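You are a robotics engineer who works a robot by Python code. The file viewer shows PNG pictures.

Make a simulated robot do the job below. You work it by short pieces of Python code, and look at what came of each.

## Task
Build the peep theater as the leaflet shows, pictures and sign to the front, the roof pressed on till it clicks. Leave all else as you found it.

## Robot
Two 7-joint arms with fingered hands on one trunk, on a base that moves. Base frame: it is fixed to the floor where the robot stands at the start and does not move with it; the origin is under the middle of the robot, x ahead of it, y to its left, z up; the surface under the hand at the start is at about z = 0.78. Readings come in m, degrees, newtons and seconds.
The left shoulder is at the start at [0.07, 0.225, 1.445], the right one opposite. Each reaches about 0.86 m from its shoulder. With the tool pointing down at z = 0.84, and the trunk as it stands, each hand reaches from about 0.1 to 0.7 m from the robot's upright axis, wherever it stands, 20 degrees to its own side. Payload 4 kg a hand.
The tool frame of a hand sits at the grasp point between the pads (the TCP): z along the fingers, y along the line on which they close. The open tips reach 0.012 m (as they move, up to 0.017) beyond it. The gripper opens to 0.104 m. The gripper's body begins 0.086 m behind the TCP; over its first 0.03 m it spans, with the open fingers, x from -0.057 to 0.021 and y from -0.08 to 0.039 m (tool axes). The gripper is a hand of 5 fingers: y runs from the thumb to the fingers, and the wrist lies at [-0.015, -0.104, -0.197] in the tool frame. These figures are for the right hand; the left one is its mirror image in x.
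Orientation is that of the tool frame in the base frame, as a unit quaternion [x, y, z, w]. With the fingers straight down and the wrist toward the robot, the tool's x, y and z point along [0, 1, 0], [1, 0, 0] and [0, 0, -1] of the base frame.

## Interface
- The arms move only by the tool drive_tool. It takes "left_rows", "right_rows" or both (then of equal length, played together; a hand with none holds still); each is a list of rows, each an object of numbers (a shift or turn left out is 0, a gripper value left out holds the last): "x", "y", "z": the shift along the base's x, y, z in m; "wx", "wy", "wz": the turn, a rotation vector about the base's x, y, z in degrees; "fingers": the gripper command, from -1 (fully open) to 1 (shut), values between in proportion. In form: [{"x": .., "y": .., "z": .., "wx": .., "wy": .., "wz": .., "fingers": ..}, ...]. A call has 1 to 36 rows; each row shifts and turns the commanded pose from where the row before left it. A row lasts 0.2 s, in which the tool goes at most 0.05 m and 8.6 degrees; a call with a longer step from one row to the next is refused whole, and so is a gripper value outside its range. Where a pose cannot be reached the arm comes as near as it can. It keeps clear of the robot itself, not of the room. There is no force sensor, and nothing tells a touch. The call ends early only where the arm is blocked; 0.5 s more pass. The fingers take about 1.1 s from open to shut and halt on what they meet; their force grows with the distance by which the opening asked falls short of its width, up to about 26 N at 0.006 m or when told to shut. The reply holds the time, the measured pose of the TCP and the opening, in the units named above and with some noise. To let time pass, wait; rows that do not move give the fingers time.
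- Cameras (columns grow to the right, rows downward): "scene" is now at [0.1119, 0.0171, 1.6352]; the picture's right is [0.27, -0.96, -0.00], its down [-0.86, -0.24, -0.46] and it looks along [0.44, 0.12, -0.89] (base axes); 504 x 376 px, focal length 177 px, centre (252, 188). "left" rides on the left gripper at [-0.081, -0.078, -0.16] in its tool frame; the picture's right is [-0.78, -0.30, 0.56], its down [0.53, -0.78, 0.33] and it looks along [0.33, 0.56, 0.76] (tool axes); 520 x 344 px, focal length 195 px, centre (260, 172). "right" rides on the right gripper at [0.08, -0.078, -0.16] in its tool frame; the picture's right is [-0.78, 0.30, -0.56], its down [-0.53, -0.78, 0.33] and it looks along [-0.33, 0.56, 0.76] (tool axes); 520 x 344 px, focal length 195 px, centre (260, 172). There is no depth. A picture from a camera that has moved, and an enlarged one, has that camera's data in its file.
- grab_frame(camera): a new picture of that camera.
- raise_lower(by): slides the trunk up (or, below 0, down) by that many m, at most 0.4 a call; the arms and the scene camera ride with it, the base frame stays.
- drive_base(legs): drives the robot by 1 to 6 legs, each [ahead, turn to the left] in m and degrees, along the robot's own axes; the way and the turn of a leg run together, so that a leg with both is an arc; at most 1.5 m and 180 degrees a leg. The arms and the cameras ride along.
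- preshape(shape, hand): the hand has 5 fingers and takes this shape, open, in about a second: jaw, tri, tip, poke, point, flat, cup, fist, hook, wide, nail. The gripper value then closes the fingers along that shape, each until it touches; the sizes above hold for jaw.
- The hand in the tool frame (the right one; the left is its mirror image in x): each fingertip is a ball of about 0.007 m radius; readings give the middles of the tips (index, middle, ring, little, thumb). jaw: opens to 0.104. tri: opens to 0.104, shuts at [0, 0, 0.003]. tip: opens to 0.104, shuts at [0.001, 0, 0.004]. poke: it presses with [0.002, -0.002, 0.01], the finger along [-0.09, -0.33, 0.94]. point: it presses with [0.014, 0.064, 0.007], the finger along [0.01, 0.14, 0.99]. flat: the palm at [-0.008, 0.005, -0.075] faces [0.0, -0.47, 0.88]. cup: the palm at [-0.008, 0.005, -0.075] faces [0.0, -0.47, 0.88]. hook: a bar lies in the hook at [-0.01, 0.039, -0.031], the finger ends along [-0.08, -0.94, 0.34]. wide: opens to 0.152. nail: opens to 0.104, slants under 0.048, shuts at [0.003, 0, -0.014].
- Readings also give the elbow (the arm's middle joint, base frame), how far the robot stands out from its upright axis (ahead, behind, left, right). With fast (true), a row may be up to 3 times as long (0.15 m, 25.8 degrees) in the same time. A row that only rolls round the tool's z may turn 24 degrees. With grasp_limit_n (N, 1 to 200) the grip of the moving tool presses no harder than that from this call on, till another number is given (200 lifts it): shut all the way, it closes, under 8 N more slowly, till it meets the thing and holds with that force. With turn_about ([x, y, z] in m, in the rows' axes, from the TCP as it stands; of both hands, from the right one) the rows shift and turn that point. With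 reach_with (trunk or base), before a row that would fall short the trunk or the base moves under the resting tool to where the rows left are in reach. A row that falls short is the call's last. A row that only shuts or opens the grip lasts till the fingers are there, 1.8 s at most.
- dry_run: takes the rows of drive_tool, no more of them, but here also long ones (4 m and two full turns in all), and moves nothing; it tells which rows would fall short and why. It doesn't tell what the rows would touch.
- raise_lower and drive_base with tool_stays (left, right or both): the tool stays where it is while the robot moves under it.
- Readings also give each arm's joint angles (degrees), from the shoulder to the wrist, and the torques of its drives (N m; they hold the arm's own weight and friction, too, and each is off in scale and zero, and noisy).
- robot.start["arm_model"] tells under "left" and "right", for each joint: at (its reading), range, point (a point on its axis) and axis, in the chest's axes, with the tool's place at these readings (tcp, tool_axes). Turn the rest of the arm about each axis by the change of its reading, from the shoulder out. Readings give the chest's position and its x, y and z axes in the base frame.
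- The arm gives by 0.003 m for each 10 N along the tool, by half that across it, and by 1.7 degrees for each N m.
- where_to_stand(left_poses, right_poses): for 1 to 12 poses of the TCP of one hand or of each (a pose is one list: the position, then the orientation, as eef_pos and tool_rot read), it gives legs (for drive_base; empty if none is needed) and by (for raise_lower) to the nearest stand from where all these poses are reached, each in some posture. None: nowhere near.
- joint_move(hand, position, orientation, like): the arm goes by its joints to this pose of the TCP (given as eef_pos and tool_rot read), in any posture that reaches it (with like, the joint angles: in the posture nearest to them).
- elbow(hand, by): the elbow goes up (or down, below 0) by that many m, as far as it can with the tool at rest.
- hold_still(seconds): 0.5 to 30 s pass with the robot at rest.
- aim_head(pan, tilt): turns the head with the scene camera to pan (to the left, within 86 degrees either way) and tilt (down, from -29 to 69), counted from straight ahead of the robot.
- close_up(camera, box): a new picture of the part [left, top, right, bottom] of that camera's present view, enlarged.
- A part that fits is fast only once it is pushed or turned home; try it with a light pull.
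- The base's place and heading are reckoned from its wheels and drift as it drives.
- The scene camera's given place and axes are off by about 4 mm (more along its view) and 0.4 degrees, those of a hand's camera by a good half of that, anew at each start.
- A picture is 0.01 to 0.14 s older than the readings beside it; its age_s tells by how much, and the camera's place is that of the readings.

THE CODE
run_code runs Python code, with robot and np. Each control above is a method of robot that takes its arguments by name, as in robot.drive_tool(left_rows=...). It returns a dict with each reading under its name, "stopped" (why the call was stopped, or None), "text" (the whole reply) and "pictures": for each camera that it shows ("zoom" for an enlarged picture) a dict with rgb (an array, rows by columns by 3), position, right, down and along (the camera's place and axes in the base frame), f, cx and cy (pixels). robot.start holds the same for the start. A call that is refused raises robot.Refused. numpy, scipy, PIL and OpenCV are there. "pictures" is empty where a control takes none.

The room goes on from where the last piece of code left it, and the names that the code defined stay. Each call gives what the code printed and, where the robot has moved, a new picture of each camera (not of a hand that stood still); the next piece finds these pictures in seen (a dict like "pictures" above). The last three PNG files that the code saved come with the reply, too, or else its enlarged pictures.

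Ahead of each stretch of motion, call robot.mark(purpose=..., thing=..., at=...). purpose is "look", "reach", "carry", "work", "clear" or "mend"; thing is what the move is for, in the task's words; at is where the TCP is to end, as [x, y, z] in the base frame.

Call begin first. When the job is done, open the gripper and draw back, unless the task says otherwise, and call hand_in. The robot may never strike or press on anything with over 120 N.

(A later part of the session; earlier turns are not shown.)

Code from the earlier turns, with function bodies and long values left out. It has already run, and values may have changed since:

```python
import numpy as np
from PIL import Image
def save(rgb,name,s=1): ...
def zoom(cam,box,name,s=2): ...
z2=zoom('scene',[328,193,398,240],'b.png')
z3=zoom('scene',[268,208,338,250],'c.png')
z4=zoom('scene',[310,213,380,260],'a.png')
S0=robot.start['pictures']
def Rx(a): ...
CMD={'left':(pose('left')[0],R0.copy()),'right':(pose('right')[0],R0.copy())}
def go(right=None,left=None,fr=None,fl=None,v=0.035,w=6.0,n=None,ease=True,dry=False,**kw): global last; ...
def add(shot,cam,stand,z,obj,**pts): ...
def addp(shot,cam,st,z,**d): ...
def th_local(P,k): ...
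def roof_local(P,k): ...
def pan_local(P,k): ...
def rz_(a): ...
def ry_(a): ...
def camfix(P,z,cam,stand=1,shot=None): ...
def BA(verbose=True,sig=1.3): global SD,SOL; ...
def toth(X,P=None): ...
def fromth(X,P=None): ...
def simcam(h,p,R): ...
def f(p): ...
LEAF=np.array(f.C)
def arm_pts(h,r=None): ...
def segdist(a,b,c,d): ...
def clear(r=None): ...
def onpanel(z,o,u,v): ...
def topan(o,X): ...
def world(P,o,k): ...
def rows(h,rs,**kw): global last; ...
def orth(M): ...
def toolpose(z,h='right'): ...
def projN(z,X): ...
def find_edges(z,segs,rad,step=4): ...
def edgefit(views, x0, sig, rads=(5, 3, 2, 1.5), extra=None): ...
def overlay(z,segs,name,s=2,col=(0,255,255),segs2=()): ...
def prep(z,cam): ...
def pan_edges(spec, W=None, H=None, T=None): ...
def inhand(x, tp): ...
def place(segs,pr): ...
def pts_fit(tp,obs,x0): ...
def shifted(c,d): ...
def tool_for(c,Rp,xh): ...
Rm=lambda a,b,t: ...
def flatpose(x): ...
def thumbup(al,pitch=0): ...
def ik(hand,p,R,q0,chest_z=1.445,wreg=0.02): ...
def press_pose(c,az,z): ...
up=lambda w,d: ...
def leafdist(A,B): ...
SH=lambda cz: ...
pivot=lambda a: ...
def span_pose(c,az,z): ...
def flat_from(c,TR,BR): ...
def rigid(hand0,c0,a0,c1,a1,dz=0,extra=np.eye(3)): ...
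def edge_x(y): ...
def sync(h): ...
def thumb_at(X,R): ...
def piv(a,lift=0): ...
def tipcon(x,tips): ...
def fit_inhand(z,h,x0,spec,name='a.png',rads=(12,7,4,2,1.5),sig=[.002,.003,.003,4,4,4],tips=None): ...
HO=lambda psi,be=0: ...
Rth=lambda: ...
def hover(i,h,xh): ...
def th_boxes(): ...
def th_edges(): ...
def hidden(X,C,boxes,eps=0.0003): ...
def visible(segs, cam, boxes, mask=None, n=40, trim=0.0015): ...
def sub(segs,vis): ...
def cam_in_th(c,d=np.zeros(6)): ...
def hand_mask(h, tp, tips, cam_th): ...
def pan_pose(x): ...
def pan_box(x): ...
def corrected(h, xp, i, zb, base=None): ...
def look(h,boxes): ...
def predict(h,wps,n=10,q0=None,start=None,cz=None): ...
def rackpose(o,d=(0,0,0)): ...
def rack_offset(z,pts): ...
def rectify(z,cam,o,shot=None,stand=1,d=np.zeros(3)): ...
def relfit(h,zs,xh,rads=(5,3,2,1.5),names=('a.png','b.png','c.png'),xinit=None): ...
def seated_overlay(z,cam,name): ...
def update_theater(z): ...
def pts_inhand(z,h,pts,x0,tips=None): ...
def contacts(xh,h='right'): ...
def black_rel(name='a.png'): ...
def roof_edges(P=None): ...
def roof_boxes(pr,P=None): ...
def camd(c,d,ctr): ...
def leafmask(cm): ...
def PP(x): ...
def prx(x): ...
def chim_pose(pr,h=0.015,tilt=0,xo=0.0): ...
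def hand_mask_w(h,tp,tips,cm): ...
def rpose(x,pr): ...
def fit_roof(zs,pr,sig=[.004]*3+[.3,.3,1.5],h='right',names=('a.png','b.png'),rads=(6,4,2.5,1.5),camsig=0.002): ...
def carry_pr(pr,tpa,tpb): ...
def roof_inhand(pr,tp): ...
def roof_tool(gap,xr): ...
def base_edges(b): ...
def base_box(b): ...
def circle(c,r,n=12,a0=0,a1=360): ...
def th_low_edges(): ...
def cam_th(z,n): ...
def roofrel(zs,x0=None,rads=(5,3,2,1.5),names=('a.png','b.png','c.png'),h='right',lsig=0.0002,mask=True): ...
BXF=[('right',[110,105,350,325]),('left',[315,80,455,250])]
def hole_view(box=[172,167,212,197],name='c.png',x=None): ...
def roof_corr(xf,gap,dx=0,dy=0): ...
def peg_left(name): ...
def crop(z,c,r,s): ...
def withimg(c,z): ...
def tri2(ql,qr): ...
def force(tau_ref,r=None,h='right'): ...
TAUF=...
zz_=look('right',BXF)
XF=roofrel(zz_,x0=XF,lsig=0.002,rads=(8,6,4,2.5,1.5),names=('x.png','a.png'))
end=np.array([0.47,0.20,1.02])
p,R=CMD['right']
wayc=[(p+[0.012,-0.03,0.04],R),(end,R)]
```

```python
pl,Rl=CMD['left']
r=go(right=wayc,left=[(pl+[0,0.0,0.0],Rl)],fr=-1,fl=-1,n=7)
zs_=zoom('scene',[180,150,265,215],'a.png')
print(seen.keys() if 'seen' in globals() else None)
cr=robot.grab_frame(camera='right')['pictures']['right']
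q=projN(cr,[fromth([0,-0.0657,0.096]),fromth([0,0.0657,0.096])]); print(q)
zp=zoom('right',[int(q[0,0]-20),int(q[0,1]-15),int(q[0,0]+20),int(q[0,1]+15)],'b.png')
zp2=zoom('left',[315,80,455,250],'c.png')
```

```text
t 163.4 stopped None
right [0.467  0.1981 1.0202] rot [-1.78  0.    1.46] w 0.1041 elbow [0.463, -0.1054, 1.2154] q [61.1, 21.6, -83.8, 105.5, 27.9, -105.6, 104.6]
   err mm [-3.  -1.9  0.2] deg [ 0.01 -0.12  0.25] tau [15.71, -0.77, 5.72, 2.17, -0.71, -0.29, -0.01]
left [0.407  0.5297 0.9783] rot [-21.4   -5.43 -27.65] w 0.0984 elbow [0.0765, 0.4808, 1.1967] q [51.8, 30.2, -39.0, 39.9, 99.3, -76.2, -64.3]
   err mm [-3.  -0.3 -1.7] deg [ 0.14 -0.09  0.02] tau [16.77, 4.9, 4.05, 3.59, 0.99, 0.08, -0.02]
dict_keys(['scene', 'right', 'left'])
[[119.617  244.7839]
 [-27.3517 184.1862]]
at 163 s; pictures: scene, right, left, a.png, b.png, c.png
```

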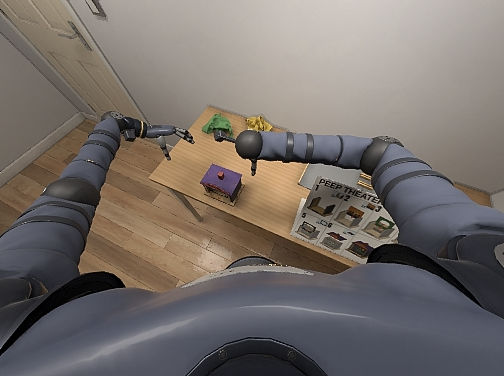

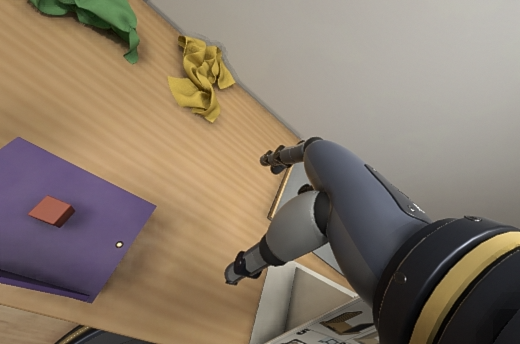

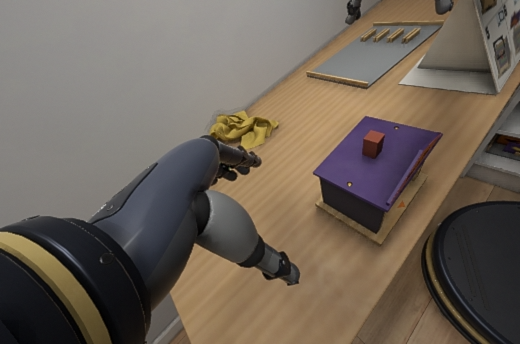

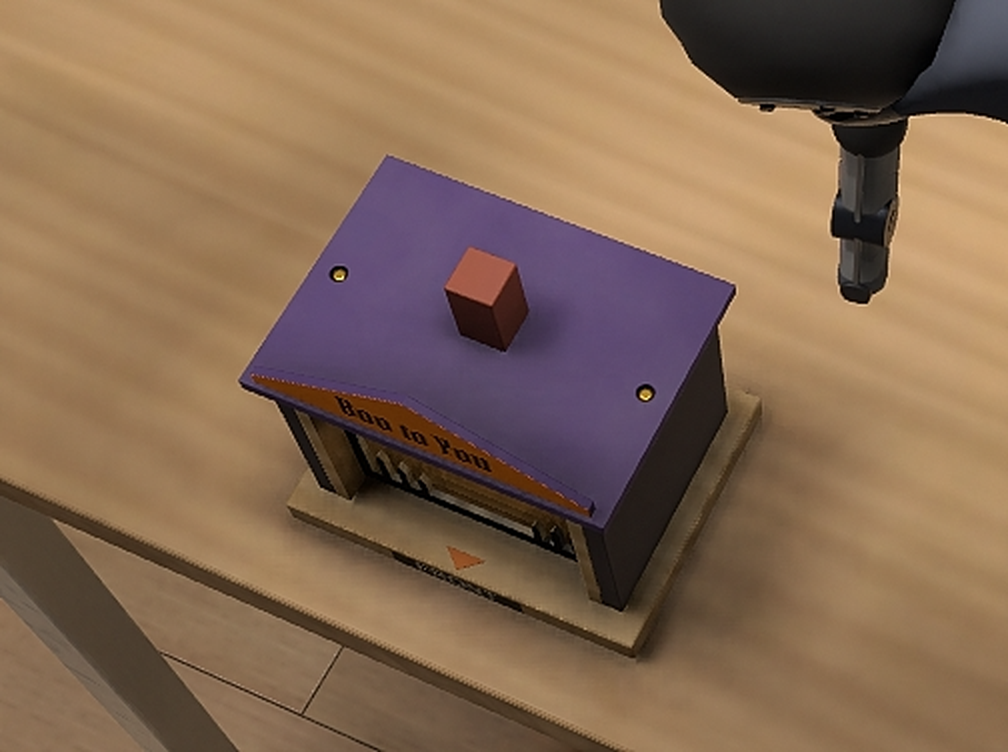

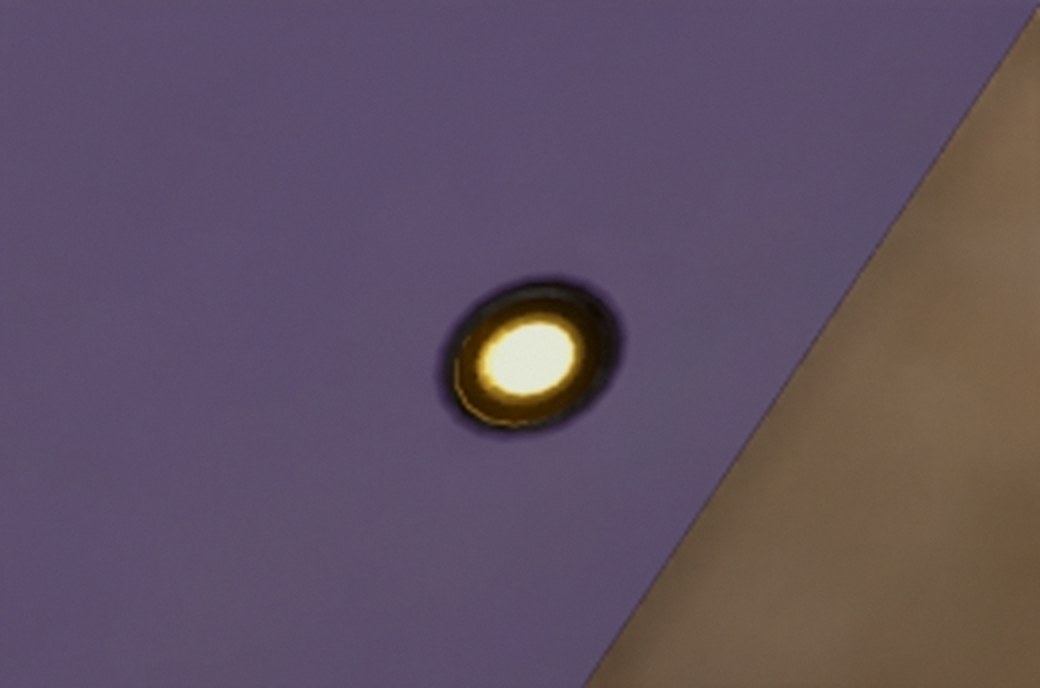

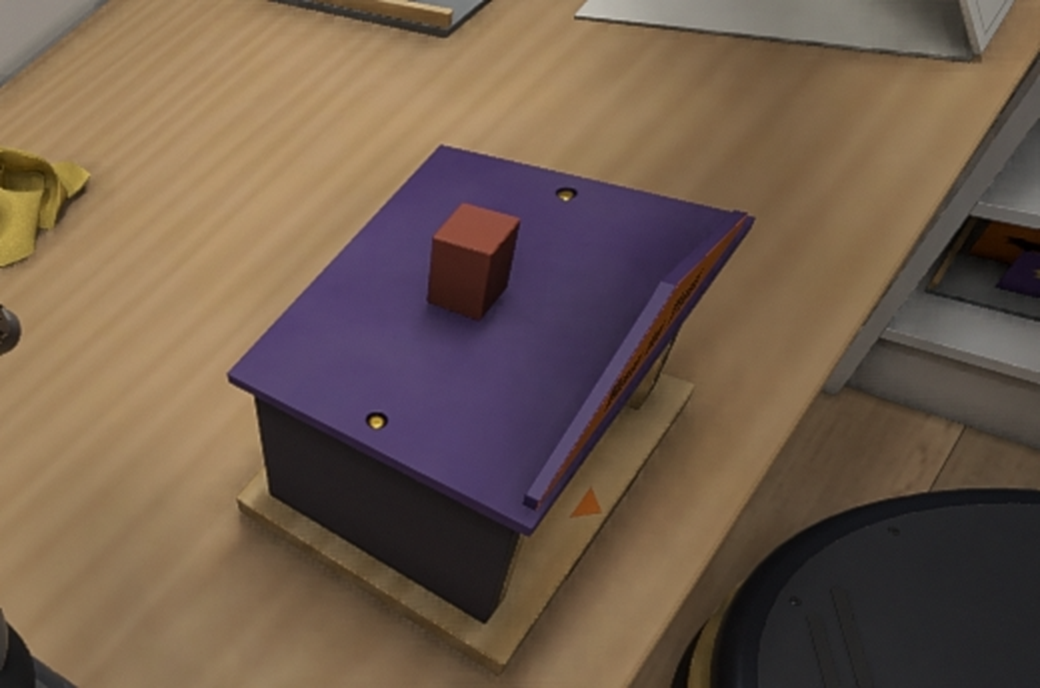

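```python
cl=robot.grab_frame(camera='left')['pictures']['left']
q=projN(cl,[fromth([0,0.0657,0.096]),fromth([0,-0.0657,0.096])])
ims=[np.asarray(robot.close_up(camera='left',box=[int(a-15),int(b-15),int(a+15),int(b+15)])['pictures']['zoom']['rgb'])[:,90:430] for a,b in q]
cs=robot.grab_frame(camera='scene')['pictures']['scene']
q=projN(cs,[fromth([0,0.0657,0.096]),fromth([0,-0.0657,0.096])])
ims2=[np.asarray(robot.close_up(camera='scene',box=[int(a-12),int(b-12),int(a+12),int(b+12)])['pictures']['zoom']['rgb'])[16:360,82:422] for a,b in q]
Image.fromarray(np.vstack([np.hstack(ims),np.hstack(ims2)]).astype(np.uint8)).save('a.png')
zz=robot.close_up(camera='scene',box=[280,150,420,275])['pictures']['zoom']; cm=prep(zz,'scene')
overlay(cm,[(LEAF[i],LEAF[(i+1)%4]) for i in range(4)],'b.png')
Image.fromarray(np.hstack([np.asarray(S0['scene']['rgb']),np.asarray(cs['rgb'])]).astype(np.uint8)).save('c.png')
```

```text
at 163 s; pictures: a.png, b.png, c.png
```

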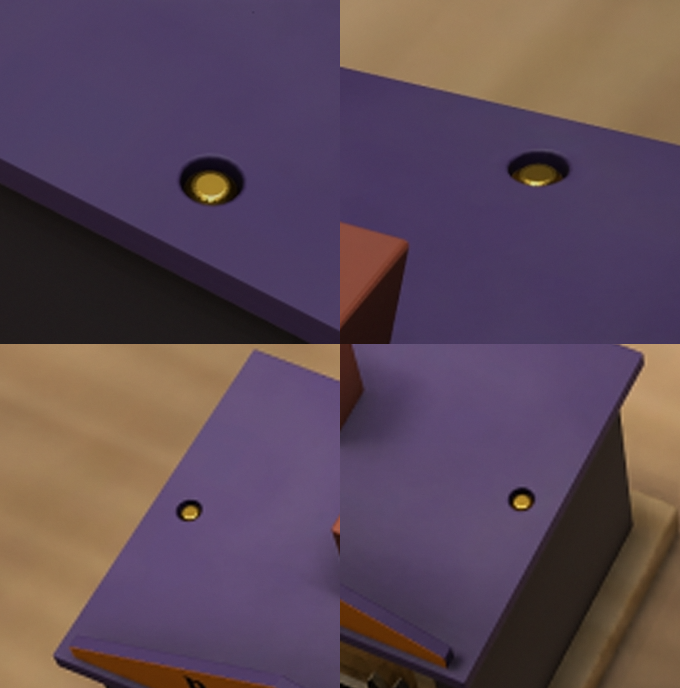

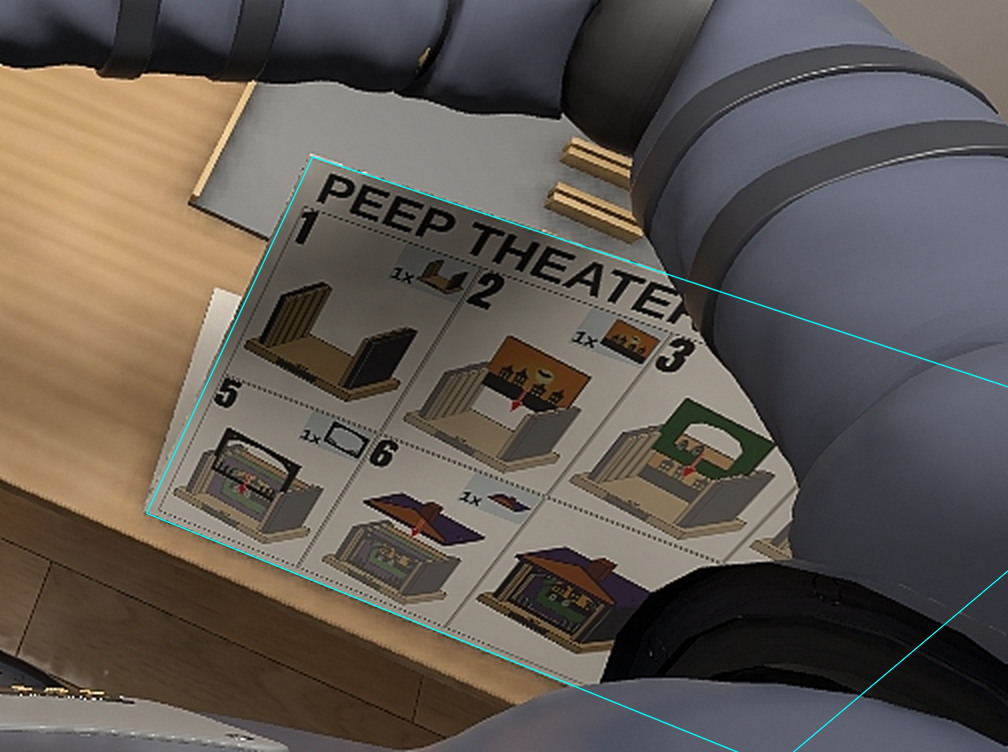

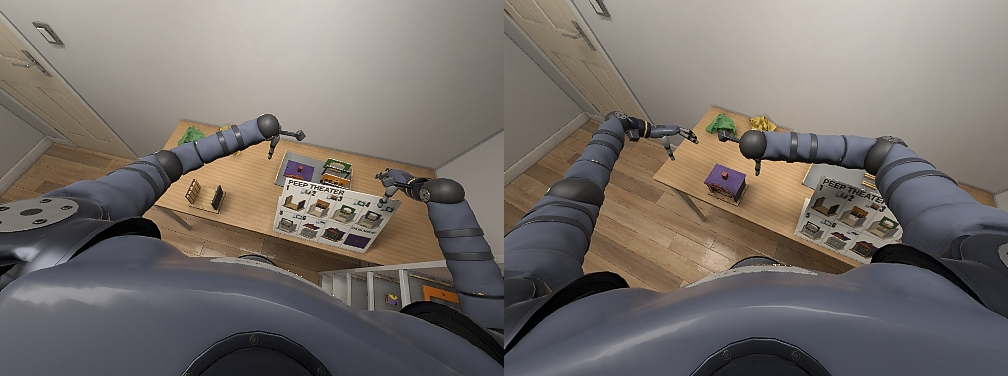

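```python
for z_,nm in ((z2,'a.png'),(z3,'b.png'),(z4,'c.png')): save(z_['rgb'],nm,2)
```

```text
at 163 s; pictures: a.png, b.png, c.png
```

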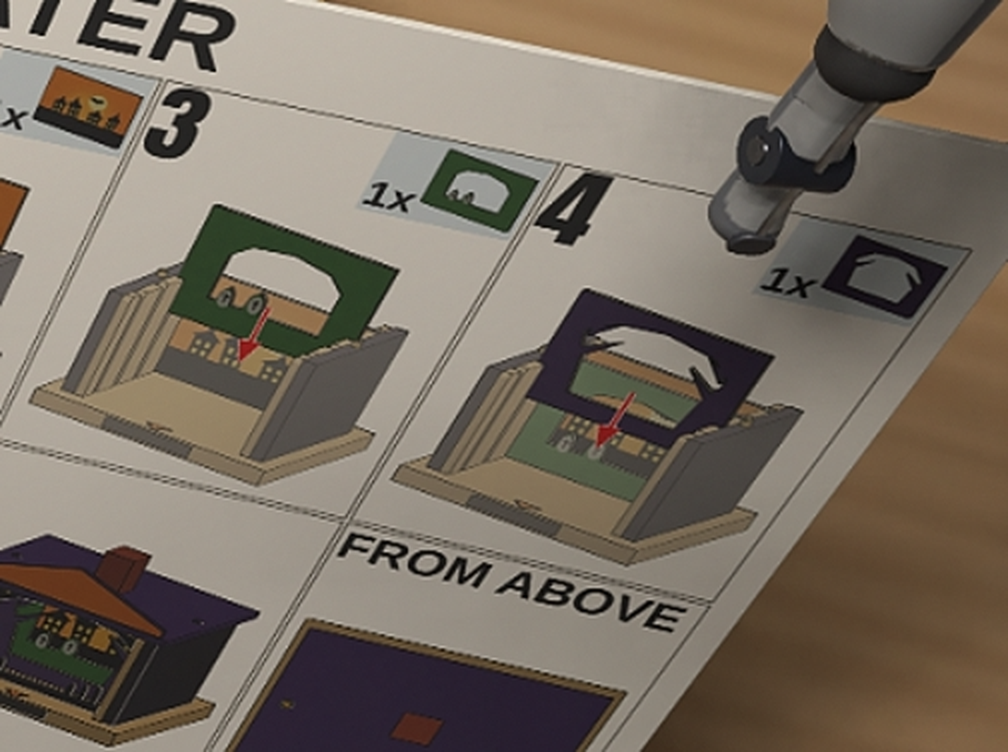

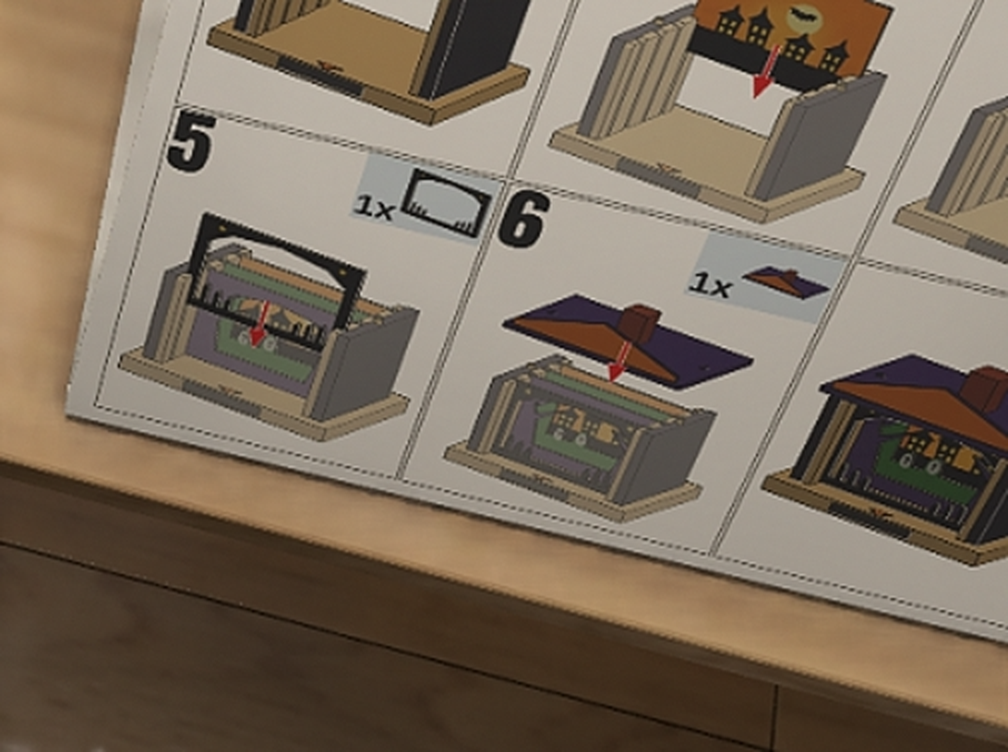

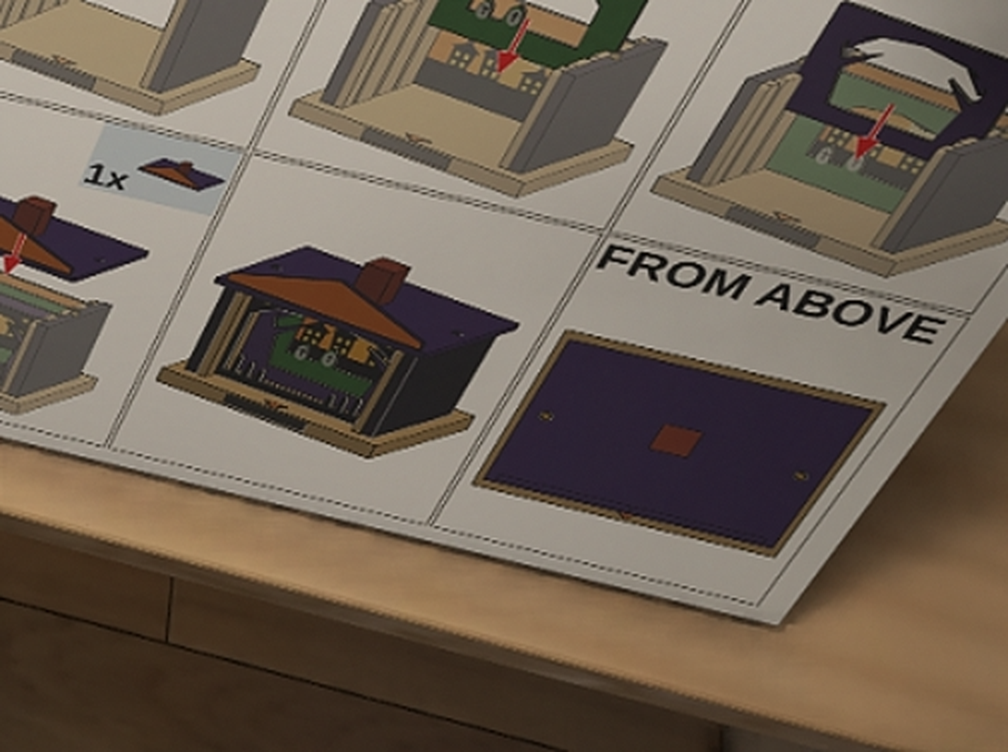

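Request:
hand_in()

```text
Handed in.
```

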